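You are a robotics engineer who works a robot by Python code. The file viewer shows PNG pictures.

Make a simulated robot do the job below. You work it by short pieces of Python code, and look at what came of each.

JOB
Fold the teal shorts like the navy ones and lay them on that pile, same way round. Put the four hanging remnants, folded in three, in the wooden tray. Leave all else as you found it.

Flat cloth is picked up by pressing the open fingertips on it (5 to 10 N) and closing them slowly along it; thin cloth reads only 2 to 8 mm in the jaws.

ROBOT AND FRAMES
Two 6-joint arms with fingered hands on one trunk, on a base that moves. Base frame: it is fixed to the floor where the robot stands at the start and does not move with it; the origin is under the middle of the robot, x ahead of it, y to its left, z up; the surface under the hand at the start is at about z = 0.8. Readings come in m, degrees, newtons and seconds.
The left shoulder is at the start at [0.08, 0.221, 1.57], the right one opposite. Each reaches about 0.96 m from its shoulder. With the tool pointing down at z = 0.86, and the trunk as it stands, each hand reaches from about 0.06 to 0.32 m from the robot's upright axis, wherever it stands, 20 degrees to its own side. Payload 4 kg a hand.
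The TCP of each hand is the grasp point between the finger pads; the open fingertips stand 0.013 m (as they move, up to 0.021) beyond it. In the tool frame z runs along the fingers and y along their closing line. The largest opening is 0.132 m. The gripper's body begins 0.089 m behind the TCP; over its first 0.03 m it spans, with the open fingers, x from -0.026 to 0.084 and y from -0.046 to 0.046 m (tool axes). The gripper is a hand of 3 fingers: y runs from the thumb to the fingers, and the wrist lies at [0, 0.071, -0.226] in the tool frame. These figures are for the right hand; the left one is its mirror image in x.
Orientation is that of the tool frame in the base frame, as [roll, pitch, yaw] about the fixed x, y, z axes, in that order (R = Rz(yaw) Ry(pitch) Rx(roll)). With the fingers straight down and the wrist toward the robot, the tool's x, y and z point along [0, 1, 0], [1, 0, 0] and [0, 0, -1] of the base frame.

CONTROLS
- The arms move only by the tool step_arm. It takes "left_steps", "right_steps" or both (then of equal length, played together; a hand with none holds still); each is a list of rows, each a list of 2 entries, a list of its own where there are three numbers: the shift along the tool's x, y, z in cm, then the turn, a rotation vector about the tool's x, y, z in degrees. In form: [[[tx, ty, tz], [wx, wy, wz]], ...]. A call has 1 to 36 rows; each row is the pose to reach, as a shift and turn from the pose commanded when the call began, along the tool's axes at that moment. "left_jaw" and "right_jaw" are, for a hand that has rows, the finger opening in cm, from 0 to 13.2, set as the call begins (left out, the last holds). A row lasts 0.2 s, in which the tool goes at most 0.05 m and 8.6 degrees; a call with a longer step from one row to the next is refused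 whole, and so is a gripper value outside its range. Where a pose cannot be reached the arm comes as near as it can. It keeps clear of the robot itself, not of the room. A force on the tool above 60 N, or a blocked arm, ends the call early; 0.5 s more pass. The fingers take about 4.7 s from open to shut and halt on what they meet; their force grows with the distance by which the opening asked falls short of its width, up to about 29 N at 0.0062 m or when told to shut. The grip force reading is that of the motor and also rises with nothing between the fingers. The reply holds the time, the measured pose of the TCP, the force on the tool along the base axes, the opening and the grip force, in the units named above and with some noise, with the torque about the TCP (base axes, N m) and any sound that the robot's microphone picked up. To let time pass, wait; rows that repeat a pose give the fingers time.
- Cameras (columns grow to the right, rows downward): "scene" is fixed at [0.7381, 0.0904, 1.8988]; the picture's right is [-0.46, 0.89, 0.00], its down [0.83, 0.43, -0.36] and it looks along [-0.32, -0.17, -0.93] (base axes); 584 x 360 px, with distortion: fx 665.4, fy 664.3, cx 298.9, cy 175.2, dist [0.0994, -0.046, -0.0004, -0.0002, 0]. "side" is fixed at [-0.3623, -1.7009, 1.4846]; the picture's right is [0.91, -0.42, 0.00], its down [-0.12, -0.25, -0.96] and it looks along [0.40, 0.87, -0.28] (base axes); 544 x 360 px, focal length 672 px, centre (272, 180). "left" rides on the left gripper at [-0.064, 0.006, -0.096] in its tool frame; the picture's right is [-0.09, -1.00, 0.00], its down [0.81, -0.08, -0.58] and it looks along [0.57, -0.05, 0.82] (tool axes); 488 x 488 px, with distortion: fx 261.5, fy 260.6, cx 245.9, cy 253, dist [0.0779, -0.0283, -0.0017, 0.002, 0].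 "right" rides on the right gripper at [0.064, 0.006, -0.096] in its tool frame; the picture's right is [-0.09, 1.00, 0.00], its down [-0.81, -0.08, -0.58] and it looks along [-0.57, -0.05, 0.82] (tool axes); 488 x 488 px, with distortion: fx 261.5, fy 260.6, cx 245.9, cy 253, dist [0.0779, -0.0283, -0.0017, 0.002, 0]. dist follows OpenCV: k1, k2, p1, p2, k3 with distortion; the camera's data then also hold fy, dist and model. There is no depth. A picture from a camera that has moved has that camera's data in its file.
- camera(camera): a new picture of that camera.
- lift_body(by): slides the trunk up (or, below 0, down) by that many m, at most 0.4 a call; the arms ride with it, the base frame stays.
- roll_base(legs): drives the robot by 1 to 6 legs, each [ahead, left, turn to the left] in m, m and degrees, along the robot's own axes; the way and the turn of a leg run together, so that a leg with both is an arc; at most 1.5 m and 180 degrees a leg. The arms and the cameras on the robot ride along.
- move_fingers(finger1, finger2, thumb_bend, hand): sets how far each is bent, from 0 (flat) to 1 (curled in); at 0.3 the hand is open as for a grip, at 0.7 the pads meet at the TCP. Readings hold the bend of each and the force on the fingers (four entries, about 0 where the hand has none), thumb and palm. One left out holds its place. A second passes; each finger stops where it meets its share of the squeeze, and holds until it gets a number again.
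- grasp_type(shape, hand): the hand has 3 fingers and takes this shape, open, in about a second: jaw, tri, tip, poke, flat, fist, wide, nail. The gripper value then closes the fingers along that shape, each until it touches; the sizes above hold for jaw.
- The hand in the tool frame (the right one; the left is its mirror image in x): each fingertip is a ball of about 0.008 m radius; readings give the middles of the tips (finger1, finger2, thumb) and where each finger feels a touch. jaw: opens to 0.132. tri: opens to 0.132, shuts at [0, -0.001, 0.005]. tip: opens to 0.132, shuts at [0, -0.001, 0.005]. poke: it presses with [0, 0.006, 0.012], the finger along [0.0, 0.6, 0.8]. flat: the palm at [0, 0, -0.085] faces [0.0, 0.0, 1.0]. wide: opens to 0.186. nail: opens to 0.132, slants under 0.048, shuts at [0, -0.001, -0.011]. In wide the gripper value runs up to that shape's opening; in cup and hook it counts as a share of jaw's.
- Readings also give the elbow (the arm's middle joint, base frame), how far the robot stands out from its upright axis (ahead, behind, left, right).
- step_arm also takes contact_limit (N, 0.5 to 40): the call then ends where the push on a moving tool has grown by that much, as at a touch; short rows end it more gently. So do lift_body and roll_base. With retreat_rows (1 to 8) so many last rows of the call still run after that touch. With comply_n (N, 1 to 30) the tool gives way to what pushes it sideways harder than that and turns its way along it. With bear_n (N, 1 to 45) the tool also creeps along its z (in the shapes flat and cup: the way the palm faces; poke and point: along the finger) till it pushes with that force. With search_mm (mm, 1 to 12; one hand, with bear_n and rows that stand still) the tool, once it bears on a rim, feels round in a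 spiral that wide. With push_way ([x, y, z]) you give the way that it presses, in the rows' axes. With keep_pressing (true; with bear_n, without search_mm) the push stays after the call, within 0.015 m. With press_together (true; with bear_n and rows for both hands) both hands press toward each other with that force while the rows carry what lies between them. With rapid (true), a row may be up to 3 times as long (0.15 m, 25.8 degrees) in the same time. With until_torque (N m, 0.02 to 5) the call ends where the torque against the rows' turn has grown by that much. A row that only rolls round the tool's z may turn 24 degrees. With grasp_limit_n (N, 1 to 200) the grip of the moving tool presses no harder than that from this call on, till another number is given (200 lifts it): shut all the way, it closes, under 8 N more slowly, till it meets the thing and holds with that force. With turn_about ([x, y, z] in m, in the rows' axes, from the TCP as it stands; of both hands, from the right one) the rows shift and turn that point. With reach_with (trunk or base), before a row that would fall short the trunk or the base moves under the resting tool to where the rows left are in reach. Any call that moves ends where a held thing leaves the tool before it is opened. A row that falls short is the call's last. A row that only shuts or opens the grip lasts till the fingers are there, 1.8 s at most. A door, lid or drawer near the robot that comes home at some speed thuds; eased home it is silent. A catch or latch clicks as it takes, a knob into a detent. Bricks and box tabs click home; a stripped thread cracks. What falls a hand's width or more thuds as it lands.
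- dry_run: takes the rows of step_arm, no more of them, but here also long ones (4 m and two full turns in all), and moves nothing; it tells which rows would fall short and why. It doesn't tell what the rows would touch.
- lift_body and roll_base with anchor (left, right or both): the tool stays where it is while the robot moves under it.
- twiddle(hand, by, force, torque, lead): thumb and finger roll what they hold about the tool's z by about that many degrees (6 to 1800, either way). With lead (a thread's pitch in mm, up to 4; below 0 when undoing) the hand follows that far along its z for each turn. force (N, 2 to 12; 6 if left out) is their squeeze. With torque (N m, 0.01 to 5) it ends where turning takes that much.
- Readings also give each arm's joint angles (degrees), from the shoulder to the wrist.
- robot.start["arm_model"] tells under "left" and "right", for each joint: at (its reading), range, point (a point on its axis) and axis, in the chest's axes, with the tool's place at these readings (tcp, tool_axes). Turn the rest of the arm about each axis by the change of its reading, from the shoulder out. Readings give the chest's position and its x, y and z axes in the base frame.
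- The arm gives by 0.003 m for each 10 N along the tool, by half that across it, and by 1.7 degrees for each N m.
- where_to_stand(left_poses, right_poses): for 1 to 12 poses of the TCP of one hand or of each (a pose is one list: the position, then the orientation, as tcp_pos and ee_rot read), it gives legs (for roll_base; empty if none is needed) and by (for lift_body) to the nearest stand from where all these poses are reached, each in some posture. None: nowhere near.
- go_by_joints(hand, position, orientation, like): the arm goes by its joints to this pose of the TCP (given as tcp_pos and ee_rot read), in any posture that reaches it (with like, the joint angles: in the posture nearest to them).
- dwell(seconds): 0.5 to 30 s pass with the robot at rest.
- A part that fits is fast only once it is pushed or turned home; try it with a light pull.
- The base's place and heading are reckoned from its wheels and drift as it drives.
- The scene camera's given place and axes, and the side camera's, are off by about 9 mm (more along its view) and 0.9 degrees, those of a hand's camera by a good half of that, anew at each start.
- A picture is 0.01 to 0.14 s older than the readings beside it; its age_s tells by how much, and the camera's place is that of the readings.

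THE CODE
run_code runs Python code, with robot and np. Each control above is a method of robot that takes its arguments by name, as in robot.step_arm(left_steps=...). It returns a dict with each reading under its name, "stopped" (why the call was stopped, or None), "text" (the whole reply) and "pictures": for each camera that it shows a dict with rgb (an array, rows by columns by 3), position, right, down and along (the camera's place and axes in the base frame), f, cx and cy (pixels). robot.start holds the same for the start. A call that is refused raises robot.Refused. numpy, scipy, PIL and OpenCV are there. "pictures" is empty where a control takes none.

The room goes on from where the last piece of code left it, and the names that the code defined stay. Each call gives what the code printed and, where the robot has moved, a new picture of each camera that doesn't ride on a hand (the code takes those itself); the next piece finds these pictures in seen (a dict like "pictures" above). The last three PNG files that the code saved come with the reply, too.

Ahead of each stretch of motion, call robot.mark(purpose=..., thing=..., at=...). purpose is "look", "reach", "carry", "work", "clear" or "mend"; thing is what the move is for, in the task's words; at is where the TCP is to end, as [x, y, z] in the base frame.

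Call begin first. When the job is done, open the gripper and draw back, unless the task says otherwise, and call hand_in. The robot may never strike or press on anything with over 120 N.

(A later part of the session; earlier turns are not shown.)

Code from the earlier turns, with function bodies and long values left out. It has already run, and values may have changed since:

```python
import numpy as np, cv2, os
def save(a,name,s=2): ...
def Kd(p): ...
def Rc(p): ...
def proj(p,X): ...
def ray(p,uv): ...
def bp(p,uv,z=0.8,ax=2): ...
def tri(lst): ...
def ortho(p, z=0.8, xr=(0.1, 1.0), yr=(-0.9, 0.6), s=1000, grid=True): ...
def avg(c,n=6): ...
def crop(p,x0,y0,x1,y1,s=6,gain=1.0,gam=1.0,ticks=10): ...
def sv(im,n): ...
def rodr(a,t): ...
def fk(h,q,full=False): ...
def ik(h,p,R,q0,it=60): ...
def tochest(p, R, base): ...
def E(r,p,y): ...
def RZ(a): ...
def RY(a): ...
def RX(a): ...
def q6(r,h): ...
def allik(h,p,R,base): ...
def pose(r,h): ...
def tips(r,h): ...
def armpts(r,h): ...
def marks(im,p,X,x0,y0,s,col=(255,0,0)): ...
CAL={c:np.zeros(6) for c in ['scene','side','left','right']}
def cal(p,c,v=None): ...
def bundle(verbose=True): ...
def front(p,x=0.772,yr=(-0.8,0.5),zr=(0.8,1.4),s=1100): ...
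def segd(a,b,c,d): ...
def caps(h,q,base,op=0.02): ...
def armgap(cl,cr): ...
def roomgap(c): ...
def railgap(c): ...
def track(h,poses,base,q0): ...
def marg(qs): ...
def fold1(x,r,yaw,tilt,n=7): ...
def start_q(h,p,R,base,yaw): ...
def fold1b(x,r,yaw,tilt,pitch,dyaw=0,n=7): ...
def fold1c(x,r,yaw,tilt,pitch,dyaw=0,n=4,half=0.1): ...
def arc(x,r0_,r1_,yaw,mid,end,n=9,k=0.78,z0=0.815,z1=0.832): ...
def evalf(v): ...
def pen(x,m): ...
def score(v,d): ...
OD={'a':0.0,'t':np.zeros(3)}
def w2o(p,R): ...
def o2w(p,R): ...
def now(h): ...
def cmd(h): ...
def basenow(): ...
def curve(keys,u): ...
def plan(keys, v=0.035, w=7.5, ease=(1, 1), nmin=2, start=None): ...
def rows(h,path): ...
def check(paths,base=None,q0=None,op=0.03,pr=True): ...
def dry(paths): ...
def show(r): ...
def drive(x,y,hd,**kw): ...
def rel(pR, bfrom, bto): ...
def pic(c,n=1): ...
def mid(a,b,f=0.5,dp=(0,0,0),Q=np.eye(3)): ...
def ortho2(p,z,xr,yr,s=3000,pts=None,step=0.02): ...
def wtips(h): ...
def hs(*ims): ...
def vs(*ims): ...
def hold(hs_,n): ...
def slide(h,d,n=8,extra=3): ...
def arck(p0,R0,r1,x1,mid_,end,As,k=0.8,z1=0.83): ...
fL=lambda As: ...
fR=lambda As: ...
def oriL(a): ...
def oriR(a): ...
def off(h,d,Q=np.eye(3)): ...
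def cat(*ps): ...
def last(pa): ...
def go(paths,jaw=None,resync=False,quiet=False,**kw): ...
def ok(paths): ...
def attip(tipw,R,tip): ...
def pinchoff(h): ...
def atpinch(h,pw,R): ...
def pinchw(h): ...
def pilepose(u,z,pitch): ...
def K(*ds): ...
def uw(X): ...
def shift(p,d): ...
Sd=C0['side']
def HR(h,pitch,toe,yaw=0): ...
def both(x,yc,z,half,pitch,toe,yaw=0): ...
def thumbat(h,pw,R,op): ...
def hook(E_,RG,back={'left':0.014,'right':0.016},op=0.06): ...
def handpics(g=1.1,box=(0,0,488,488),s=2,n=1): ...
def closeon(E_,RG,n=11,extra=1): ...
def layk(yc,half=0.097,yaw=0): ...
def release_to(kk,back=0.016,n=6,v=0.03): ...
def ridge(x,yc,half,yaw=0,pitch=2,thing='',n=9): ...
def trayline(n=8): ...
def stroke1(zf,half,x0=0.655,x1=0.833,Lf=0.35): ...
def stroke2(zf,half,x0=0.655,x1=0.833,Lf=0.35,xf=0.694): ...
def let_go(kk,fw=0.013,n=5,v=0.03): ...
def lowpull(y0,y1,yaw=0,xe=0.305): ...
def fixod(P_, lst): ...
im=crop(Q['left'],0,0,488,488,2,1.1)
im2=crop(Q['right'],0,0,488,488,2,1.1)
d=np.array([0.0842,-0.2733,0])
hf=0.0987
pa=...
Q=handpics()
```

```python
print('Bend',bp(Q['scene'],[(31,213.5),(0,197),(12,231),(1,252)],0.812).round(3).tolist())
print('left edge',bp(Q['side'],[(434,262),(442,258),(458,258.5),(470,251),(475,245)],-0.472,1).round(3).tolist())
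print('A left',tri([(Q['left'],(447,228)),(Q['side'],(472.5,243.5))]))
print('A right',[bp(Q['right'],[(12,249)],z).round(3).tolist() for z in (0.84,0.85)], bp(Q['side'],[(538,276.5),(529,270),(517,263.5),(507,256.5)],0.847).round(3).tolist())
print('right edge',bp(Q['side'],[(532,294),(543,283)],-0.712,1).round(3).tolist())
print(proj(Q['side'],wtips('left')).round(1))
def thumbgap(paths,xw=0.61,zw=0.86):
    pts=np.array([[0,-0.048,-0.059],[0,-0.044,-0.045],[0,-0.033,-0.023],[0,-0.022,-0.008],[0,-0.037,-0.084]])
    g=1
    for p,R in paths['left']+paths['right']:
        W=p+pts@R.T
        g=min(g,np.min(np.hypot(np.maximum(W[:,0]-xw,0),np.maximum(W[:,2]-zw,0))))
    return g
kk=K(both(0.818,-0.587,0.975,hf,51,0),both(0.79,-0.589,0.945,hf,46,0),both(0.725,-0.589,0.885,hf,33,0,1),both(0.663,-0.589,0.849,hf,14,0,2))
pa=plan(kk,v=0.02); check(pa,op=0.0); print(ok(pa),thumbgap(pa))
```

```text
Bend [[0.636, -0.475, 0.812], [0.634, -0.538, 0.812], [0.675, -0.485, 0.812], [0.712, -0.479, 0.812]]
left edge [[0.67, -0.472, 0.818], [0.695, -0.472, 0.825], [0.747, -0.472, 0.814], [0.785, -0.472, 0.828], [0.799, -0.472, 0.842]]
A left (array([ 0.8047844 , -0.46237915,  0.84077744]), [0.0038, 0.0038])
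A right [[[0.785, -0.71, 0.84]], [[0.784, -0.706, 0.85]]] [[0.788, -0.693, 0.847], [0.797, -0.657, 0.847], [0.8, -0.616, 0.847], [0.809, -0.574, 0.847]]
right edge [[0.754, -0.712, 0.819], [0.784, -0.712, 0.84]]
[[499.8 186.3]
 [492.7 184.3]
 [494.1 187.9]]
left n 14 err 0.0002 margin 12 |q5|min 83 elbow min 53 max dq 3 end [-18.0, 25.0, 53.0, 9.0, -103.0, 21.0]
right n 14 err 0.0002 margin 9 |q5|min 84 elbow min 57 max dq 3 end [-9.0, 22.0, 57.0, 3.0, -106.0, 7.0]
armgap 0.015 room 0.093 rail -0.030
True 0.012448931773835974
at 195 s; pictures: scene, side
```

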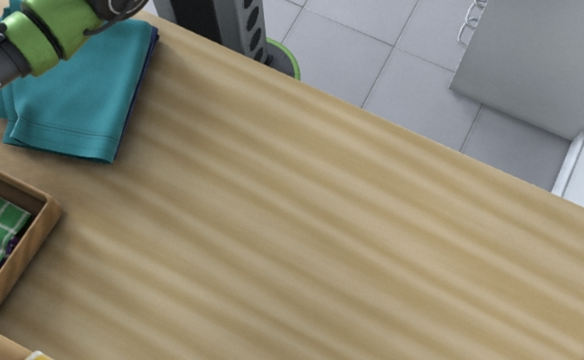

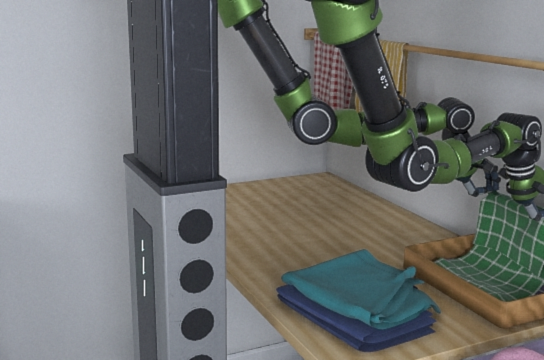

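```python
kk=K(both(0.812,-0.588,0.980,hf,51,0),both(0.772,-0.590,0.945,hf,44,0),both(0.716,-0.590,0.893,hf,31,0,1),both(0.660,-0.590,0.850,hf,13,0,2))
pa=plan(kk,v=0.02); check(pa,op=0.0); print(thumbgap(pa)); assert ok(pa)
robot.mark(purpose='work',thing='green remnant',at=last(pa)['left'][0].round(3).tolist())
go(pa)
Q=handpics()
sv(hs(crop(Q['side'],400,200,544,320,8,1.3),crop(Q['scene'],0,170,90,290,8,1.2)),'b.png')
sv(hs(*[ortho2(Q[h],0.825,(0.58,0.90),(-0.78,-0.42),2500) for h in ['left','right']]),'c.png')
```

```text
left n 14 err 0.0002 margin 11 |q5|min 83 elbow min 53 max dq 4 end [-18.0, 25.0, 53.0, 9.0, -104.0, 21.0]
right n 14 err 0.0002 margin 8 |q5|min 84 elbow min 57 max dq 4 end [-9.0, 22.0, 57.0, 3.0, -107.0, 7.0]
armgap 0.015 room 0.095 rail -0.028
0.010508818908723256
t 198.8 stopped None base [0.0832, -0.5575, -0.2] chest z 1.5152
  left [0.6567, -0.4934, 0.8504] [166.7, -0.2, 91.9] F [1.3, -1.9, 0.7] w 0.0 gf 28.8 ff [0.1, 0.0, 0.0, 0.0, 0.0, 0.0] tips [[-0.0123, -0.0008, 0.0056], [0.0125, -0.0008, 0.0049], [0.0002, -0.008, 0.0021]] q [-19.0, 25.0, 54.0, 9.0, -104.0, 21.0]
  right [0.6627, -0.691, 0.8496] [166.9, 0.0, 91.9] F [-0.9, 1.7, 0.4] w 0.0 gf 29.2 ff [0.0, 0.0, 0.0, 0.1, 0.1, 0.0] tips [[0.0114, 0.001, 0.0049], [-0.012, 0.0001, 0.0049], [-0.0003, -0.0097, 0.0032]] q [-9.0, 22.0, 58.0, 3.0, -107.0, 7.0]
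   ["left joints allow a turn about the tool's z of: [200.0, -150.0]", "right joints allow a turn about the tool's z of: [160.0, -180.0]"]
at 199 s; pictures: scene, side, a.png, b.png, c.png
```

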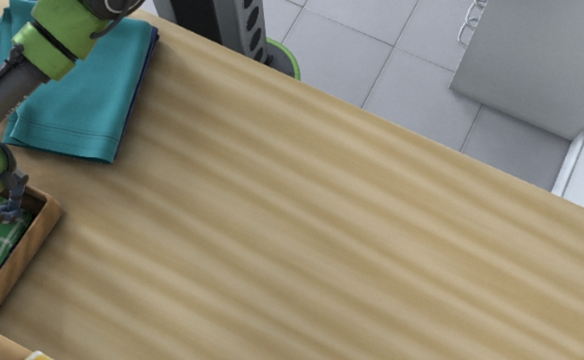

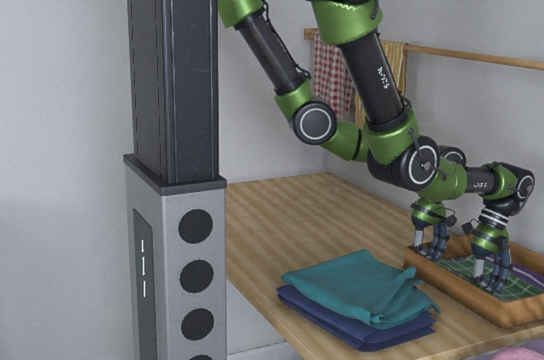

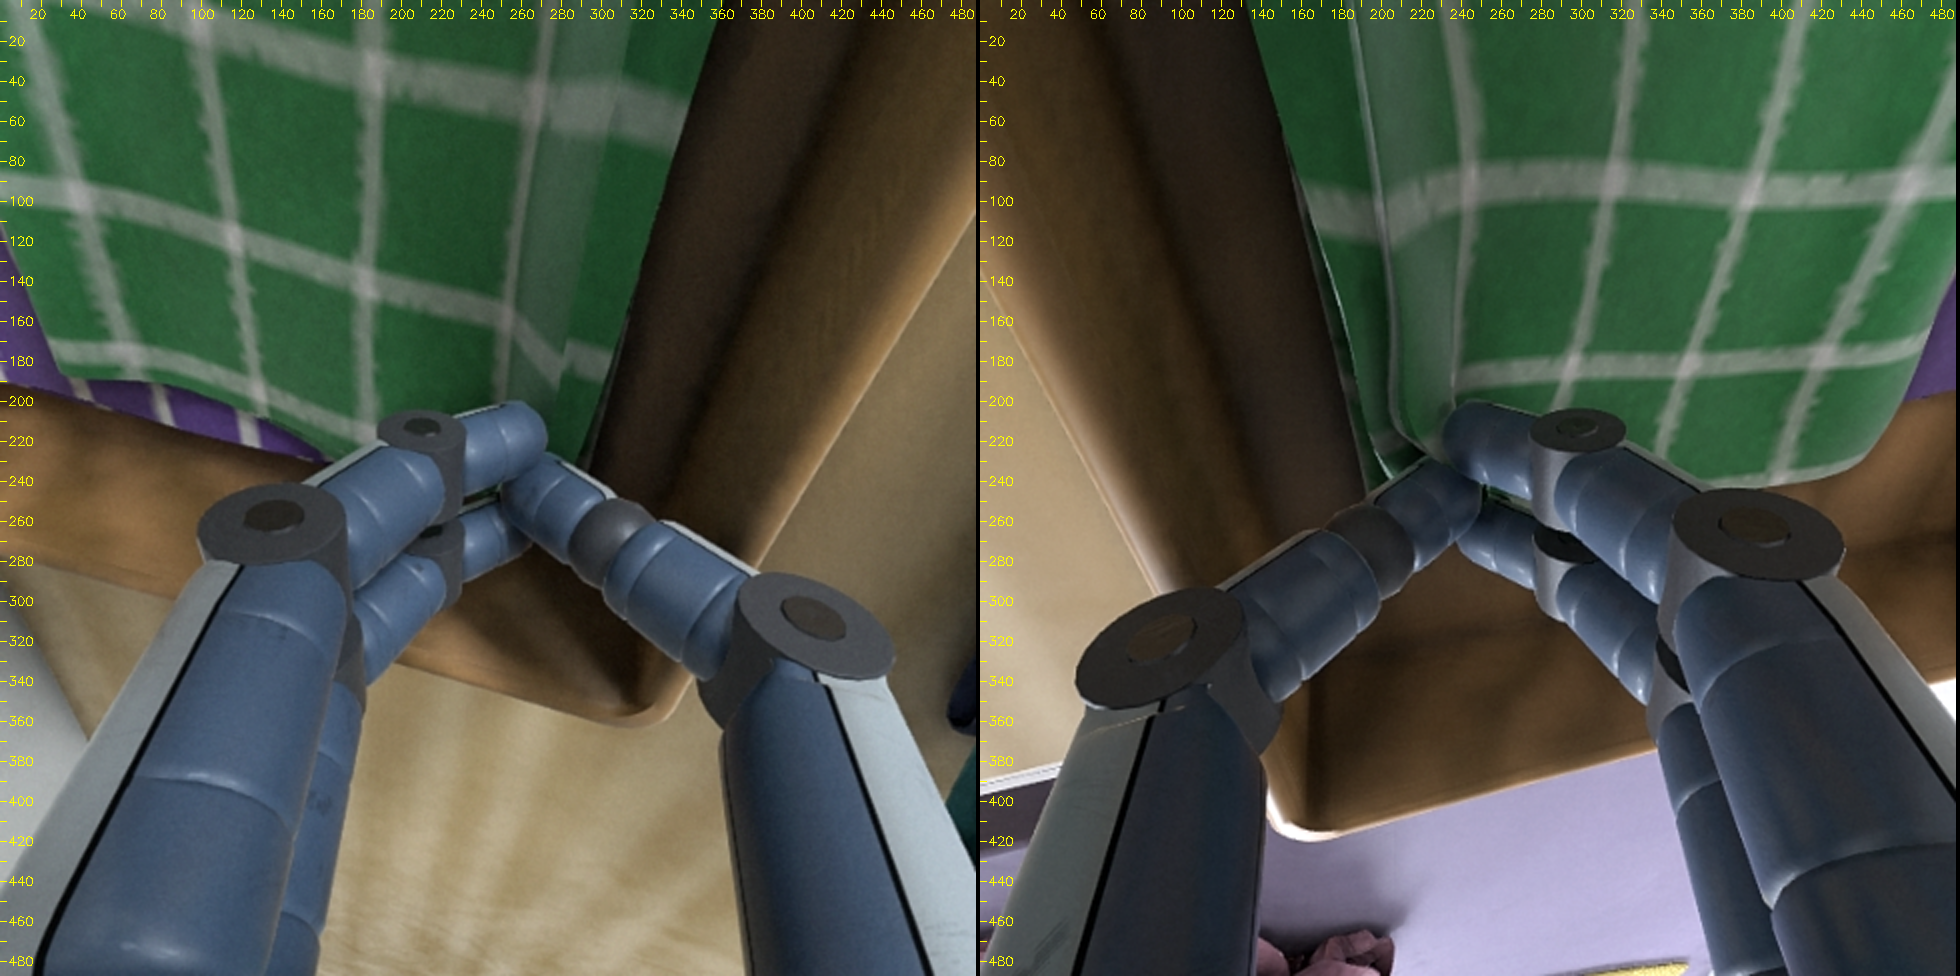

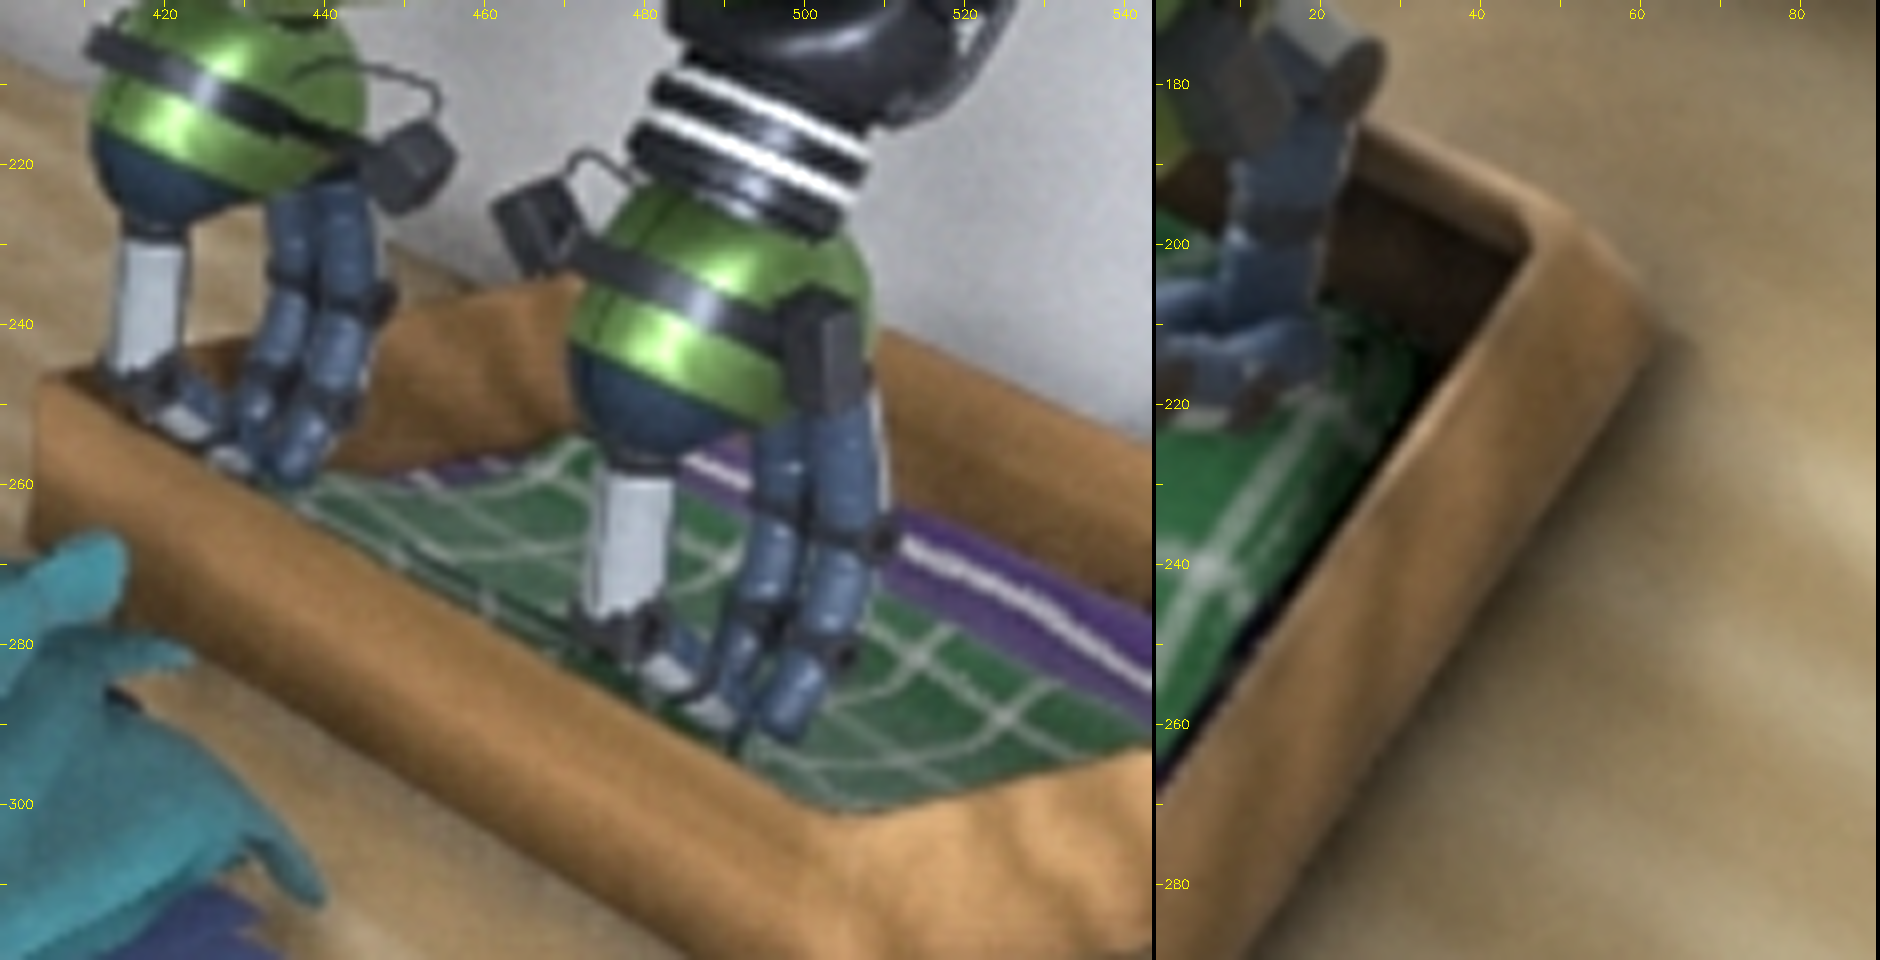

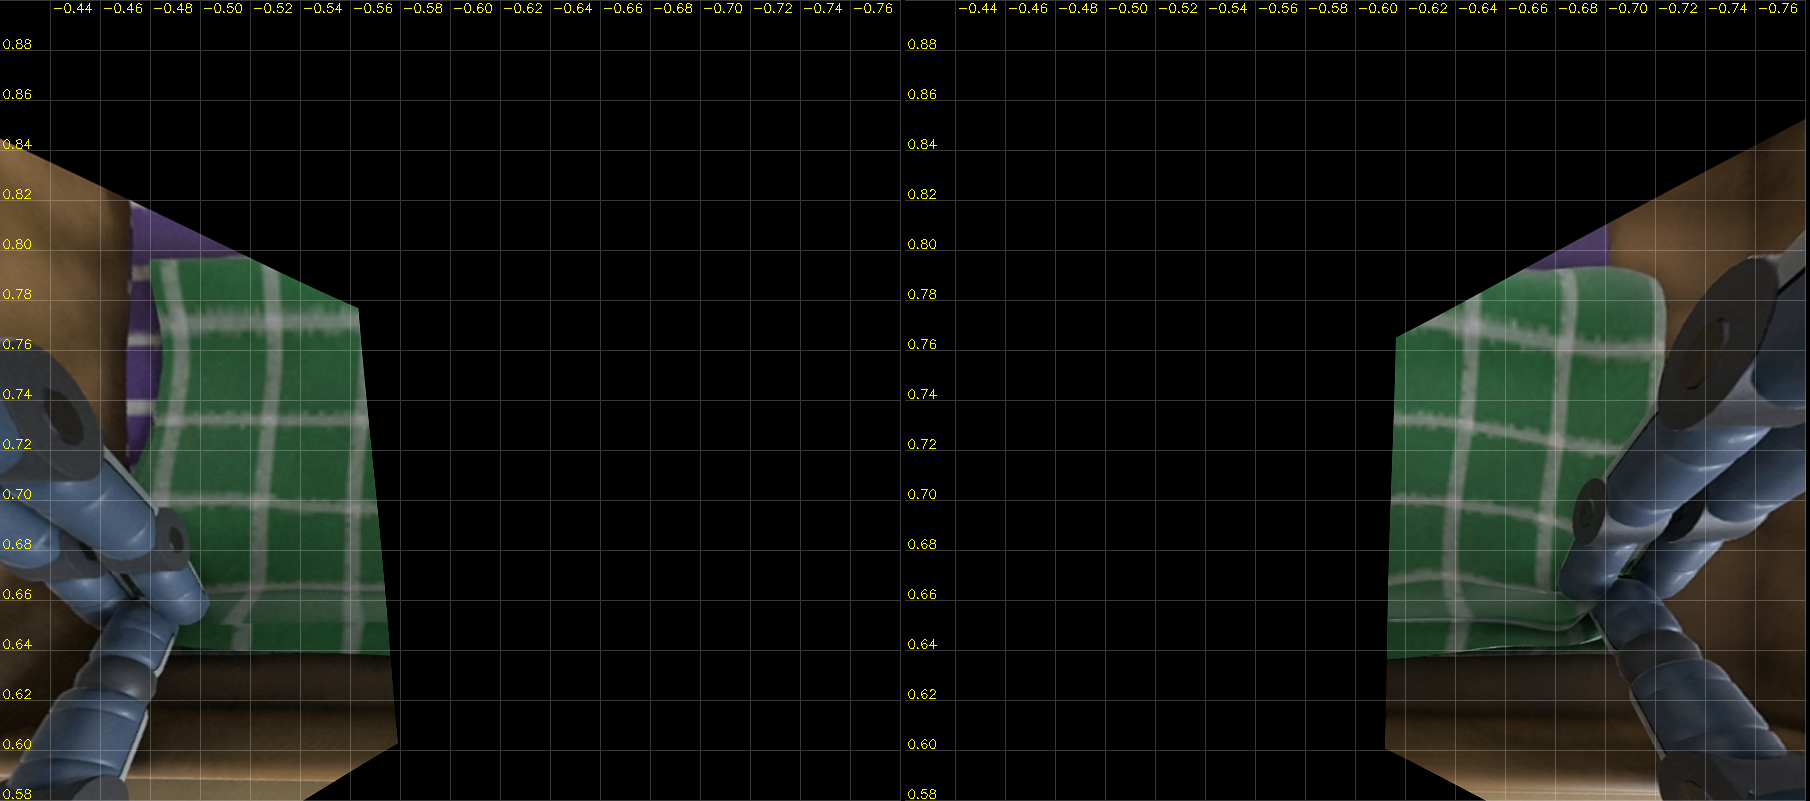

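```python
Q={c:pic(c,4) for c in CAL}
sv(crop(Q['side'],425,240,544,310,14,1.5),'a.png')
sv(hs(crop(Q['left'],0,0,300,280,3,1.4),crop(Q['right'],188,0,488,280,3,1.4)),'b.png')
print(Q['left']['position'],Q['right']['position'])
print('far left',tri([(Q['left'],(28,186)),(Q['side'],(472,254))]))
```

```text
[ 0.64388494 -0.55747049  0.9468544 ] [ 0.64386882 -0.63070084  0.94114682]
far left (array([ 0.78800798, -0.48145344,  0.82624892]), [0.0051, 0.0051])
at 199 s; pictures: a.png, b.png
```

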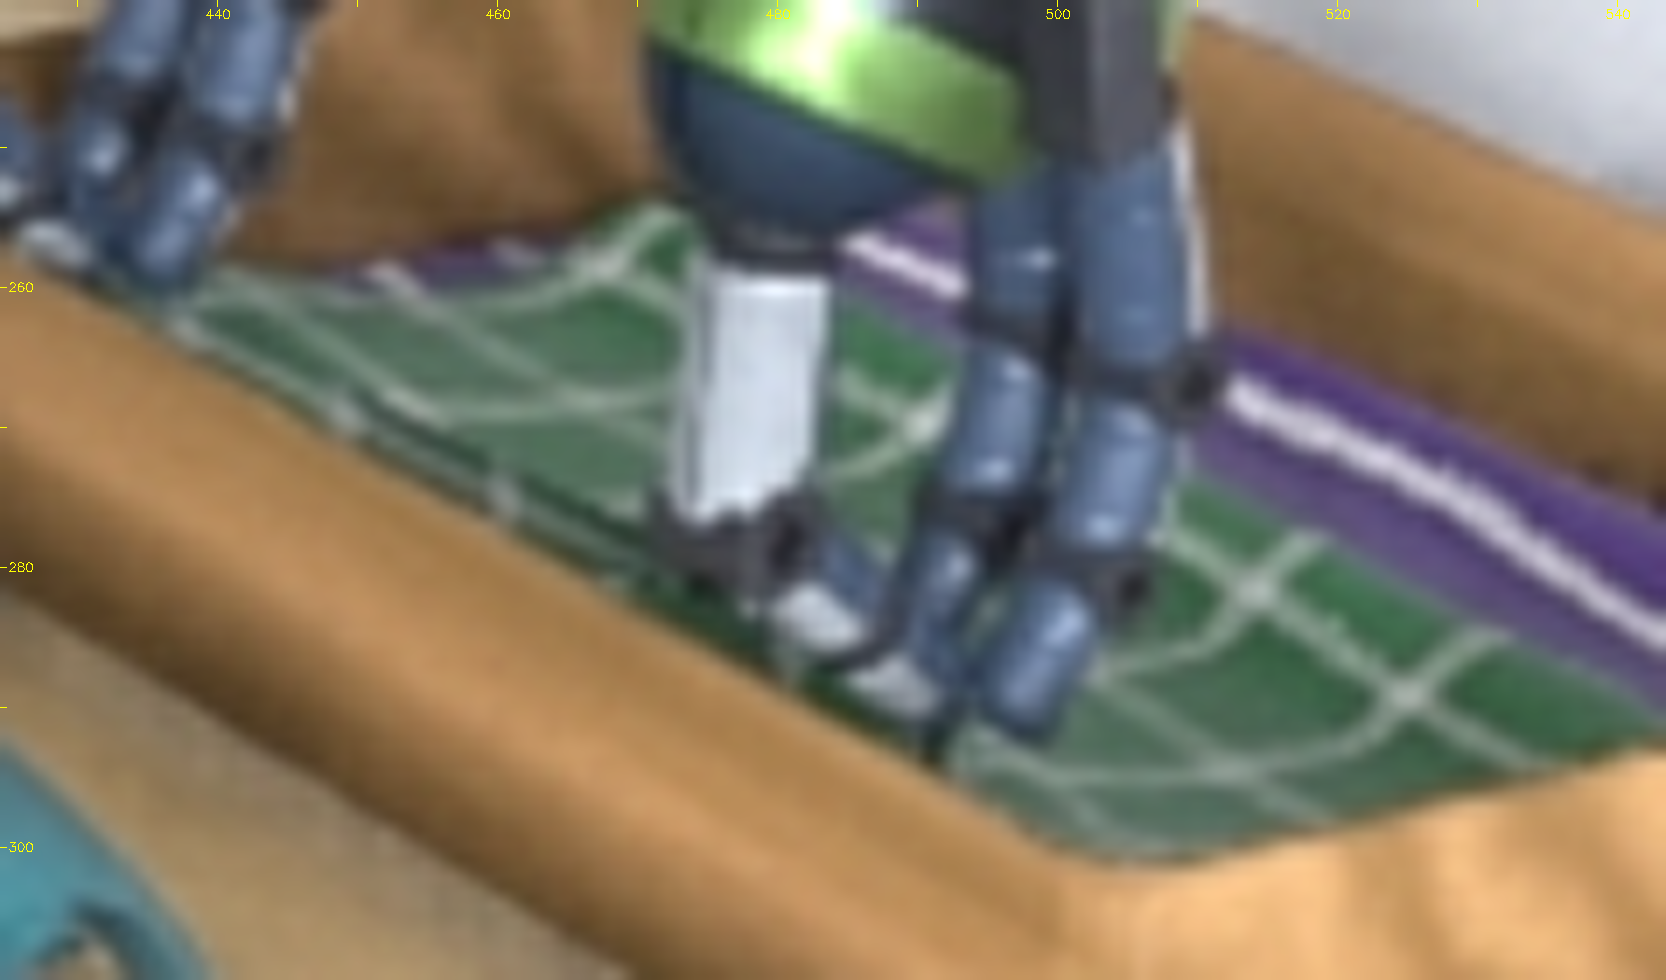

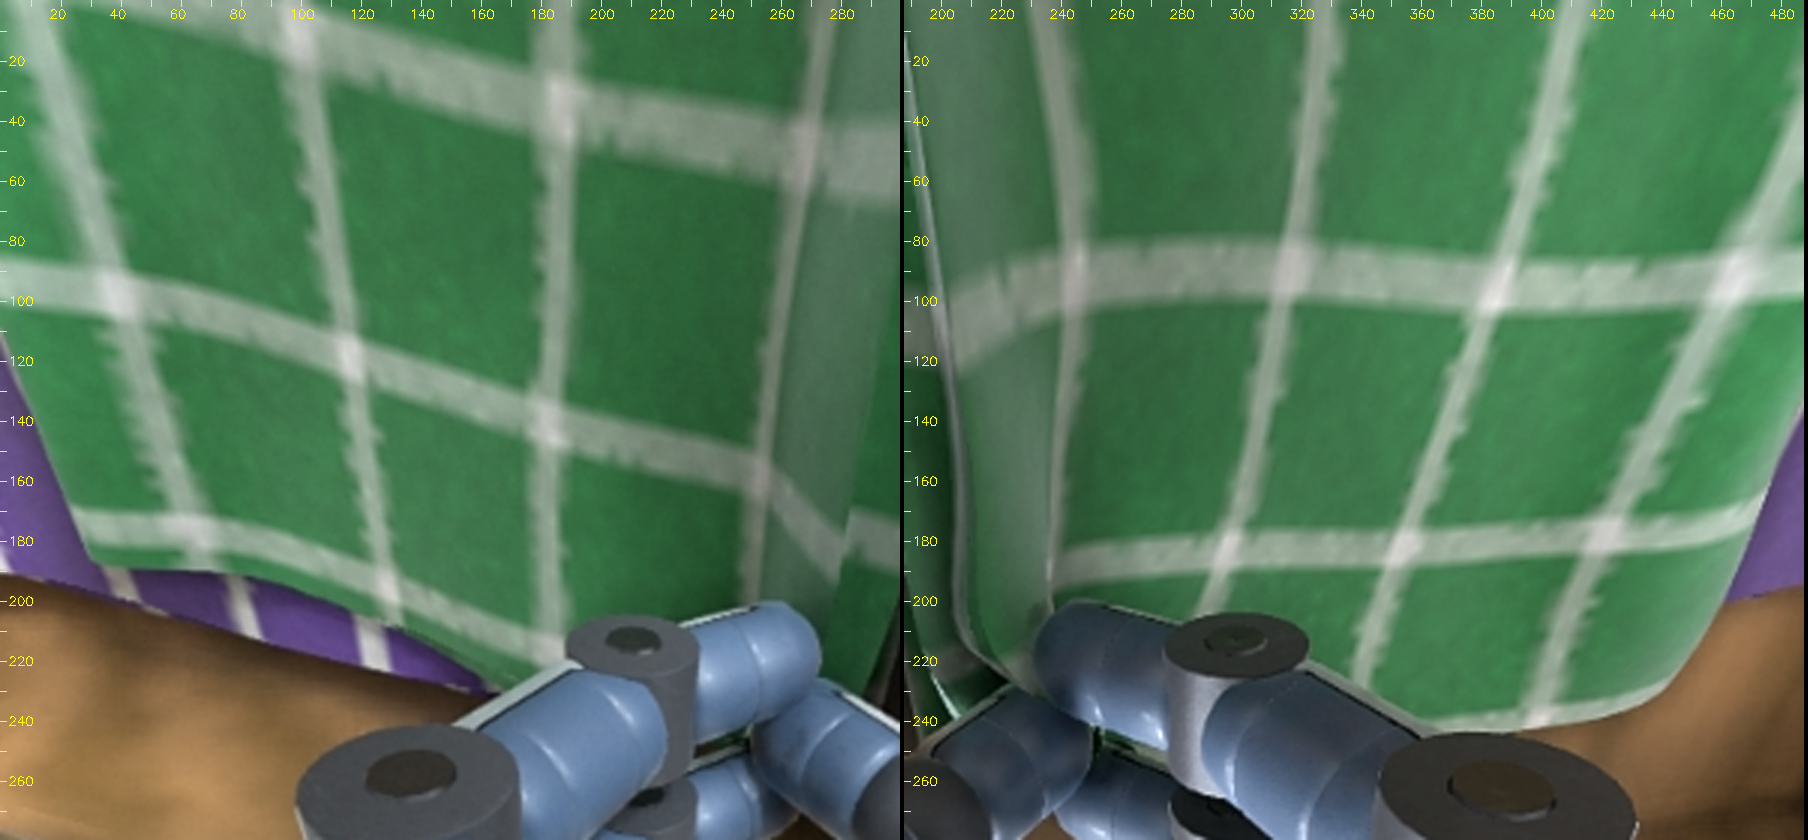

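```python
kk=K(both(0.70,-0.590,0.908,hf,31,0,1),both(0.772,-0.588,0.98,hf,47,0),both(0.822,-0.585,1.035,hf,57,0),both(0.836,-0.583,1.068,hf,61,0))
pa=plan(kk,v=0.024); check(pa,op=0.0); print(thumbgap(pa)); assert ok(pa)
robot.mark(purpose='mend',thing='green remnant',at=last(pa)['left'][0].round(3).tolist())
go(pa)
Q=handpics()
sv(hs(crop(Q['side'],400,160,544,320,7,1.3),crop(Q['scene'],0,170,90,330,7,1.2)),'b.png')
sv(hs(*[ortho2(Q[h],0.816,(0.58,0.90),(-0.78,-0.42),2500) for h in ['scene','side']]),'c.png')
```

```text
left n 14 err 0.0000 margin 11 |q5|min 85 elbow min 57 max dq 7 end [-18.0, 22.0, 83.0, -6.0, -86.0, 17.0]
right n 14 err 0.0000 margin 9 |q5|min 86 elbow min 61 max dq 7 end [-10.0, 20.0, 87.0, -3.0, -86.0, 9.0]
armgap 0.015 room 0.096 rail -0.027
0.01618555679340588
t 202.1 stopped None base [0.0832, -0.5575, -0.2] chest z 1.5152
  left [0.8367, -0.4871, 1.0681] [119.2, 0.0, 90.1] F [2.8, -0.1, 0.1] w 0.0 gf 29.0 ff [0.0, 0.0, 0.0, 0.0, 0.0, 0.0] tips [[-0.0129, 0.0001, 0.0037], [0.0125, -0.0008, 0.0049], [0.0002, -0.008, 0.0021]] q [-18.0, 23.0, 83.0, -6.0, -86.0, 18.0]
  right [0.8363, -0.6843, 1.0675] [119.2, -0.1, 90.1] F [-3.9, 0.9, 1.4] w 0.0 gf 28.7 ff [0.0, 0.0, 0.0, 0.0, 0.0, 0.1] tips [[0.0114, 0.001, 0.0049], [-0.012, 0.0001, 0.0049], [-0.0003, -0.0097, 0.0032]] q [-10.0, 20.0, 88.0, -3.0, -87.0, 9.0]
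   ["left joints allow a turn about the tool's z of: [200.0, -140.0]", "right joints allow a turn about the tool's z of: [150.0, -180.0]"]
at 203 s; pictures: scene, side, a.png, b.png, c.png
```

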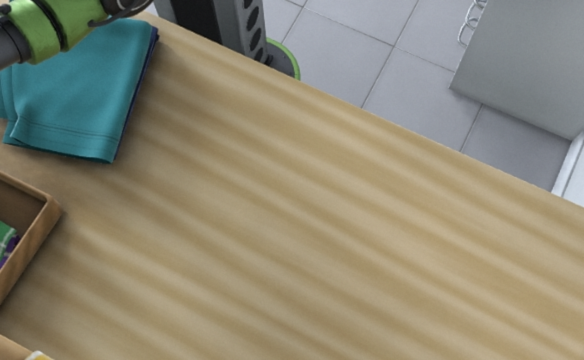

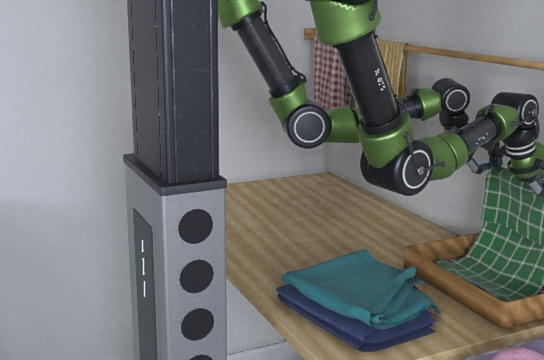

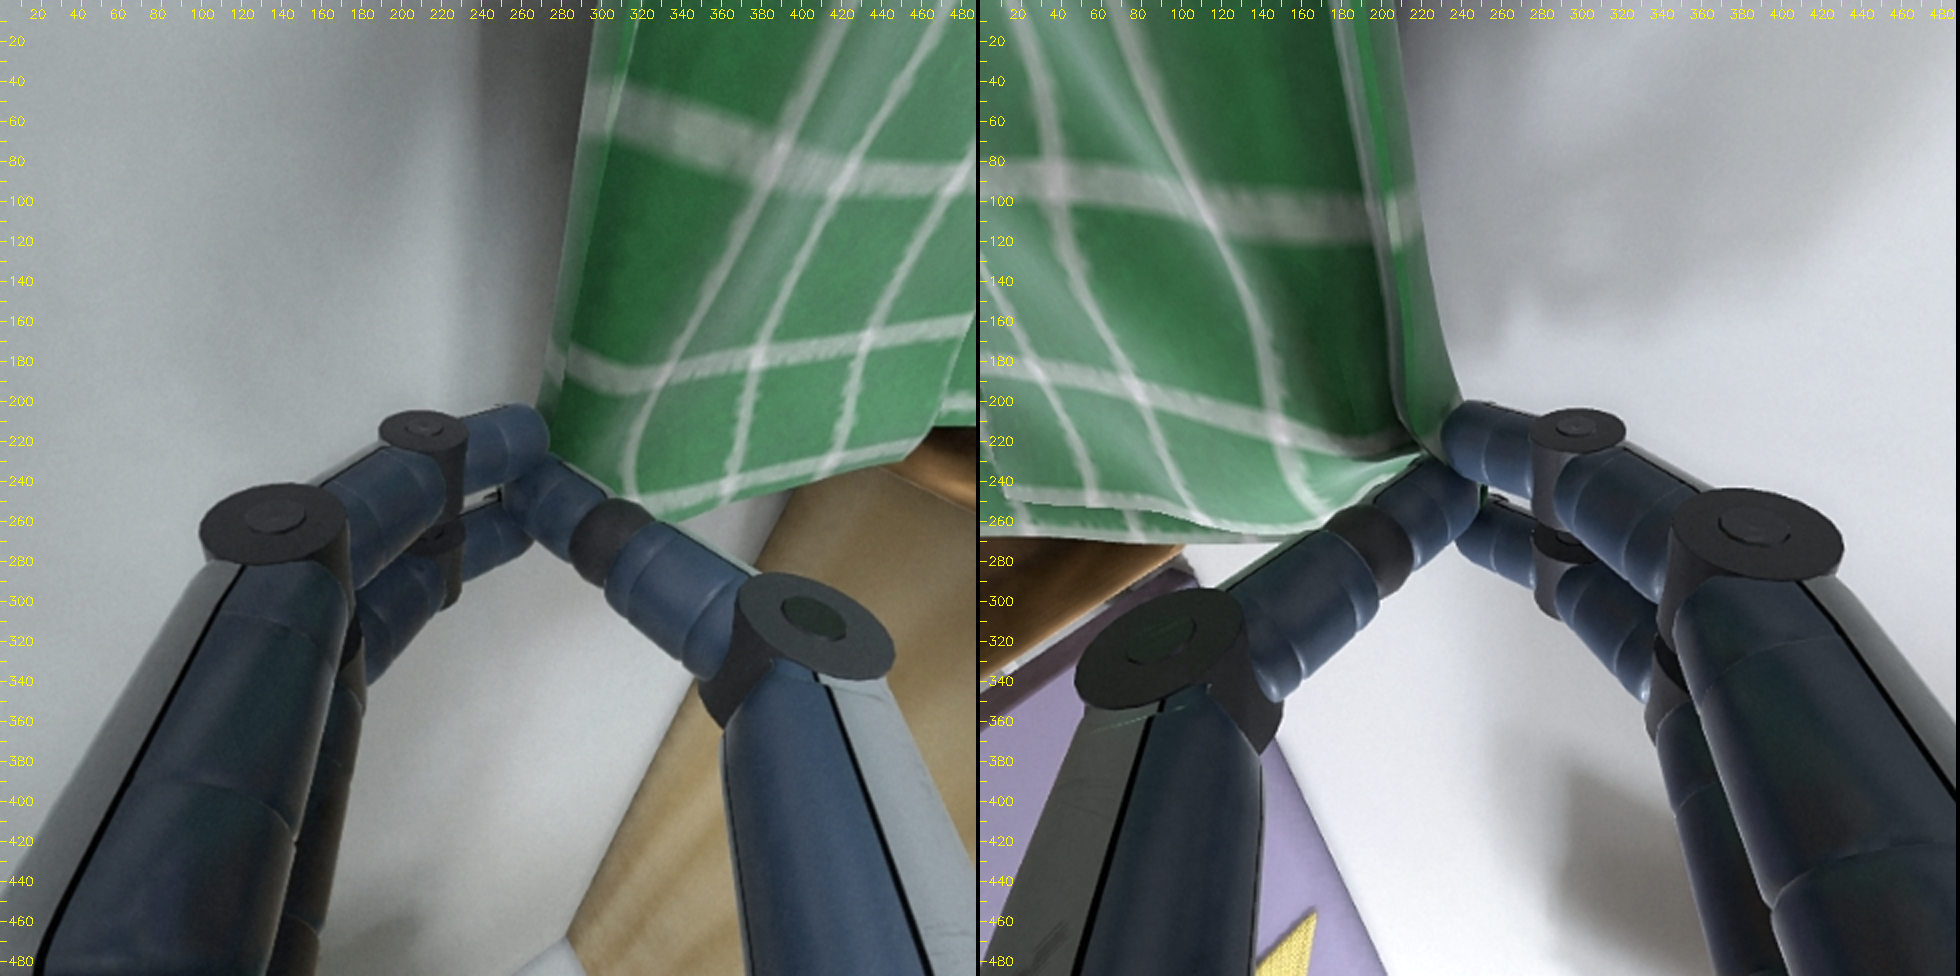

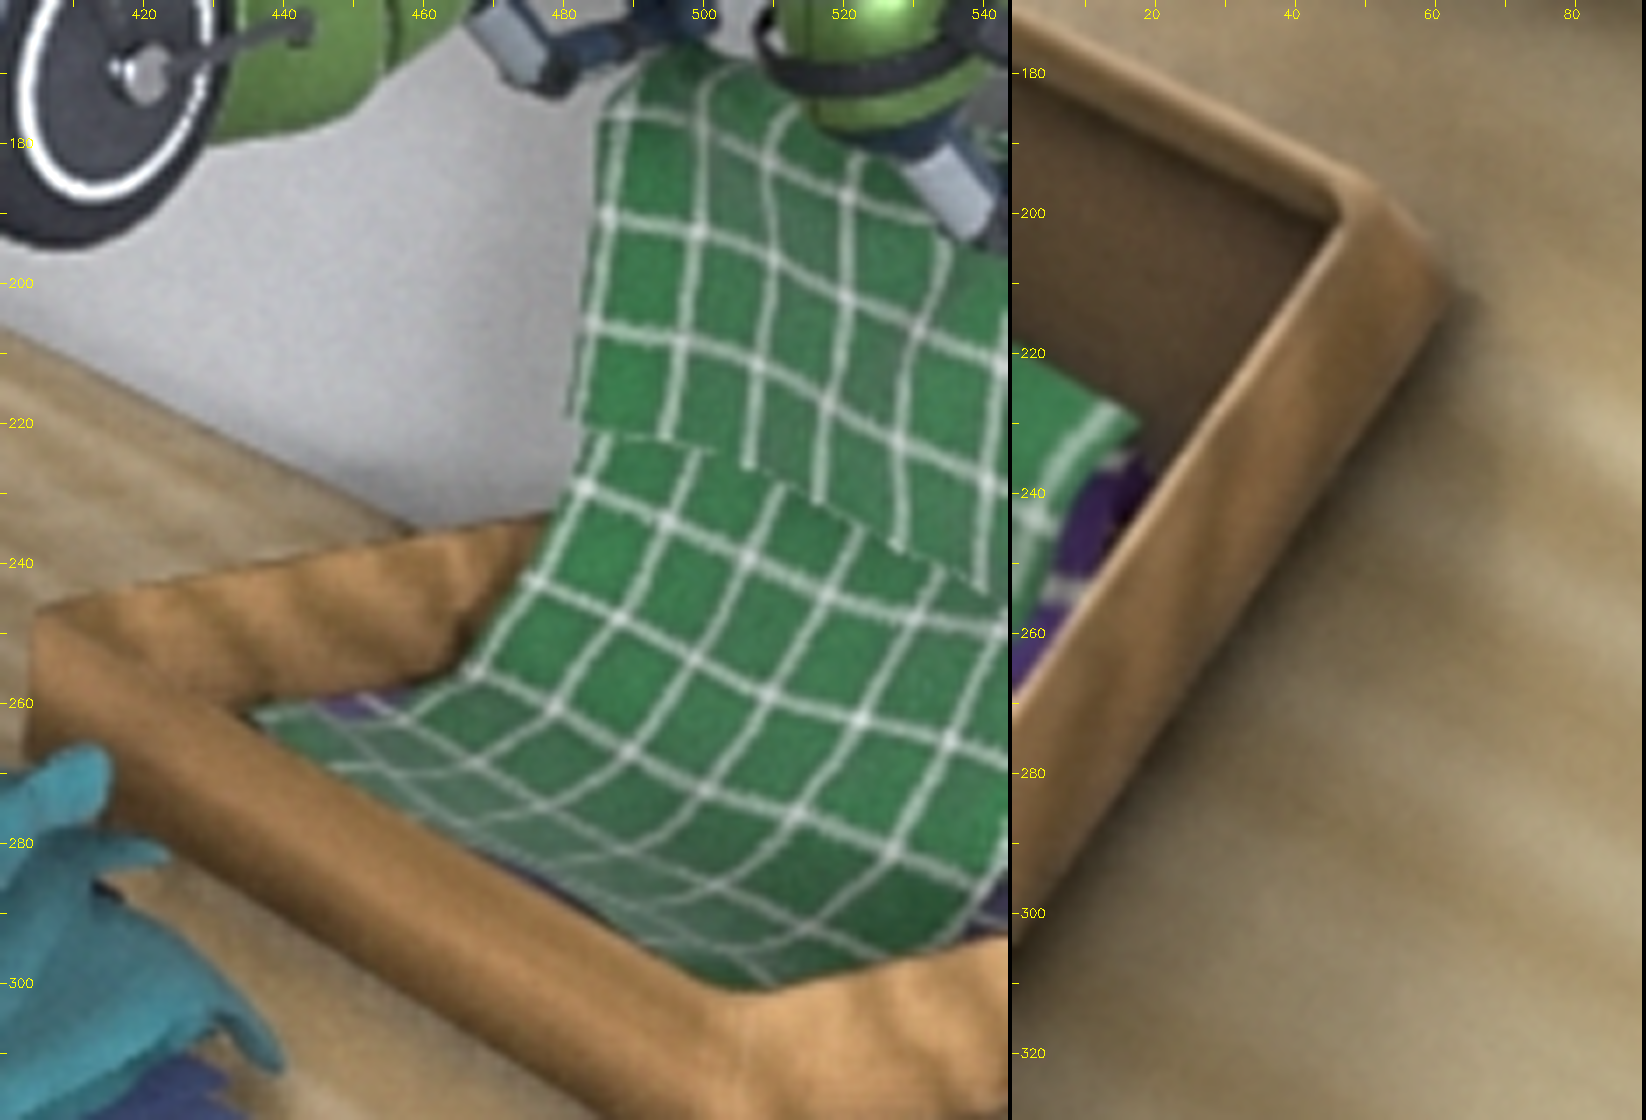

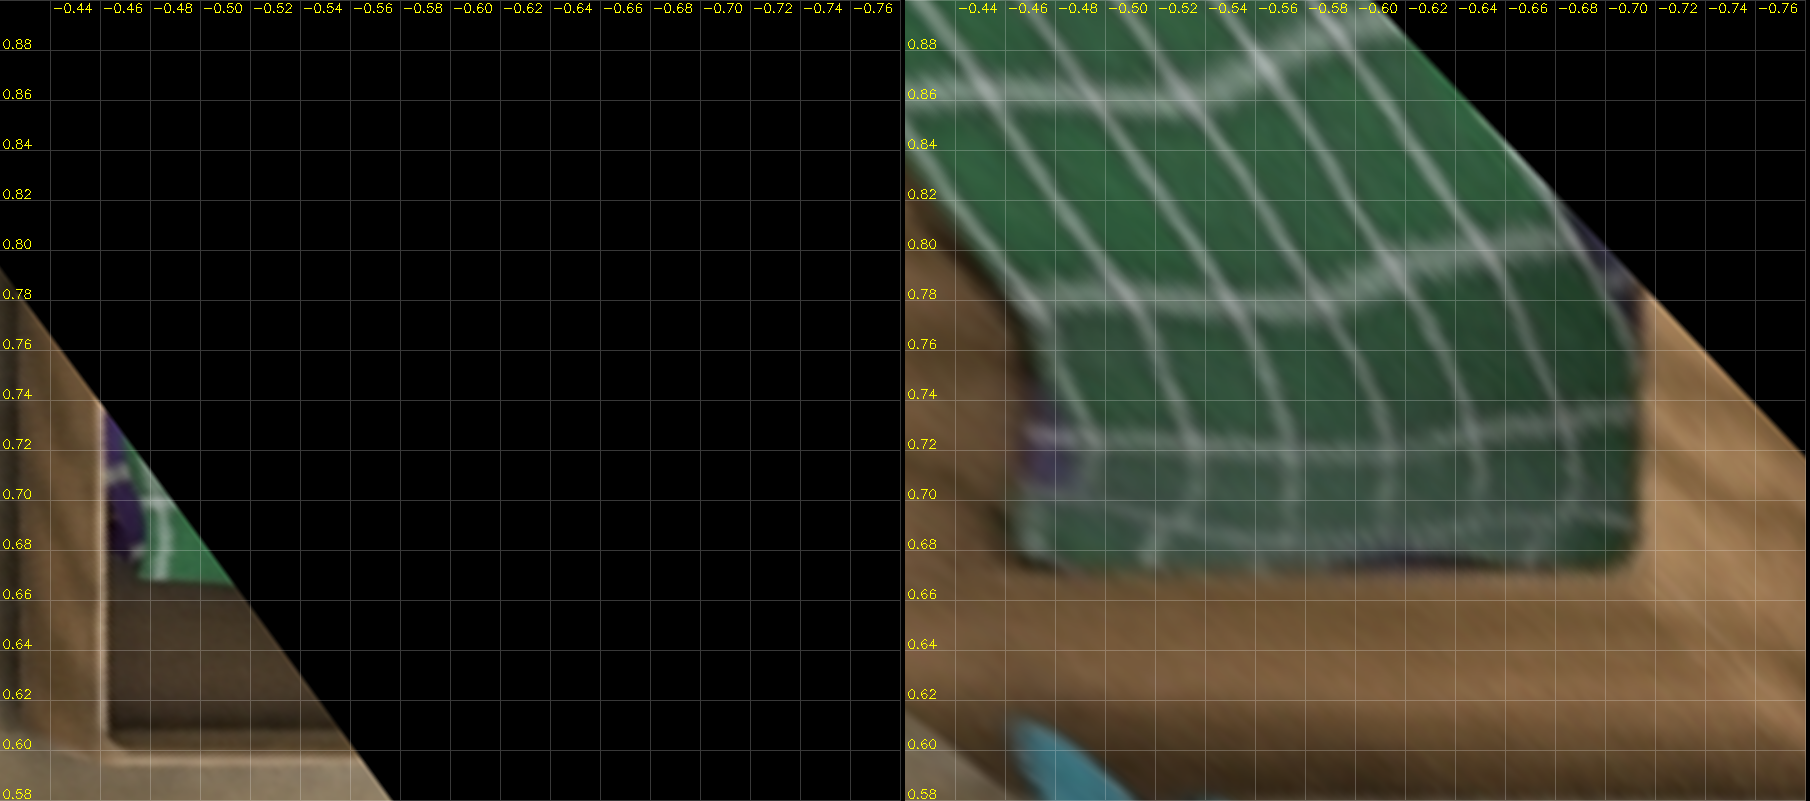

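```python
kk=K(both(0.842,-0.584,1.03,hf,57,0),both(0.841,-0.587,0.986,hf,52,0))
pa=plan(kk,v=0.018); check(pa,op=0.0); assert ok(pa)
robot.mark(purpose='work',thing='green remnant',at=last(pa)['left'][0].round(3).tolist())
go(pa)
Q=handpics()
sv(hs(crop(Q['side'],400,160,544,320,7,1.3),crop(Q['scene'],0,170,90,330,7,1.2)),'b.png')
sv(hs(*[ortho2(Q[h],0.816,(0.62,0.92),(-0.78,-0.42),1700) for h in ['left','right','side']]),'c.png')
```

```text
left n 7 err 0.0001 margin 30 |q5|min 81 elbow min 65 max dq 4 end [-17.0, 27.0, 65.0, -4.0, -81.0, 17.0]
right n 7 err 0.0001 margin 29 |q5|min 83 elbow min 70 max dq 3 end [-9.0, 24.0, 70.0, -2.0, -83.0, 9.0]
armgap 0.015 room 0.081 rail -0.042
t 204.8 stopped None base [0.0832, -0.5575, -0.2] chest z 1.5152
  left [0.8409, -0.491, 0.9863] [127.7, -0.2, 90.1] F [3.1, -0.4, 1.0] w 0.0 gf 28.8 ff [0.0, 0.0, 0.1, 0.0, 0.0, 0.0] tips [[-0.0117, 0.0002, 0.005], [0.0125, -0.0008, 0.0049], [0.0002, -0.008, 0.0021]] q [-17.0, 27.0, 66.0, -4.0, -82.0, 18.0]
  right [0.8413, -0.6882, 0.9854] [127.9, -0.3, 90.0] F [-3.0, 1.4, 2.2] w 0.0 gf 28.5 ff [0.0, 0.0, 0.1, 0.1, 0.1, 0.1] tips [[0.0114, 0.001, 0.0049], [-0.012, 0.0001, 0.0049], [-0.0003, -0.0097, 0.0032]] q [-9.0, 24.0, 71.0, -2.0, -83.0, 8.0]
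   ["left joints allow a turn about the tool's z of: [200.0, -140.0]", "right joints allow a turn about the tool's z of: [150.0, -180.0]"]
at 205 s; pictures: scene, side, a.png, b.png, c.png
```

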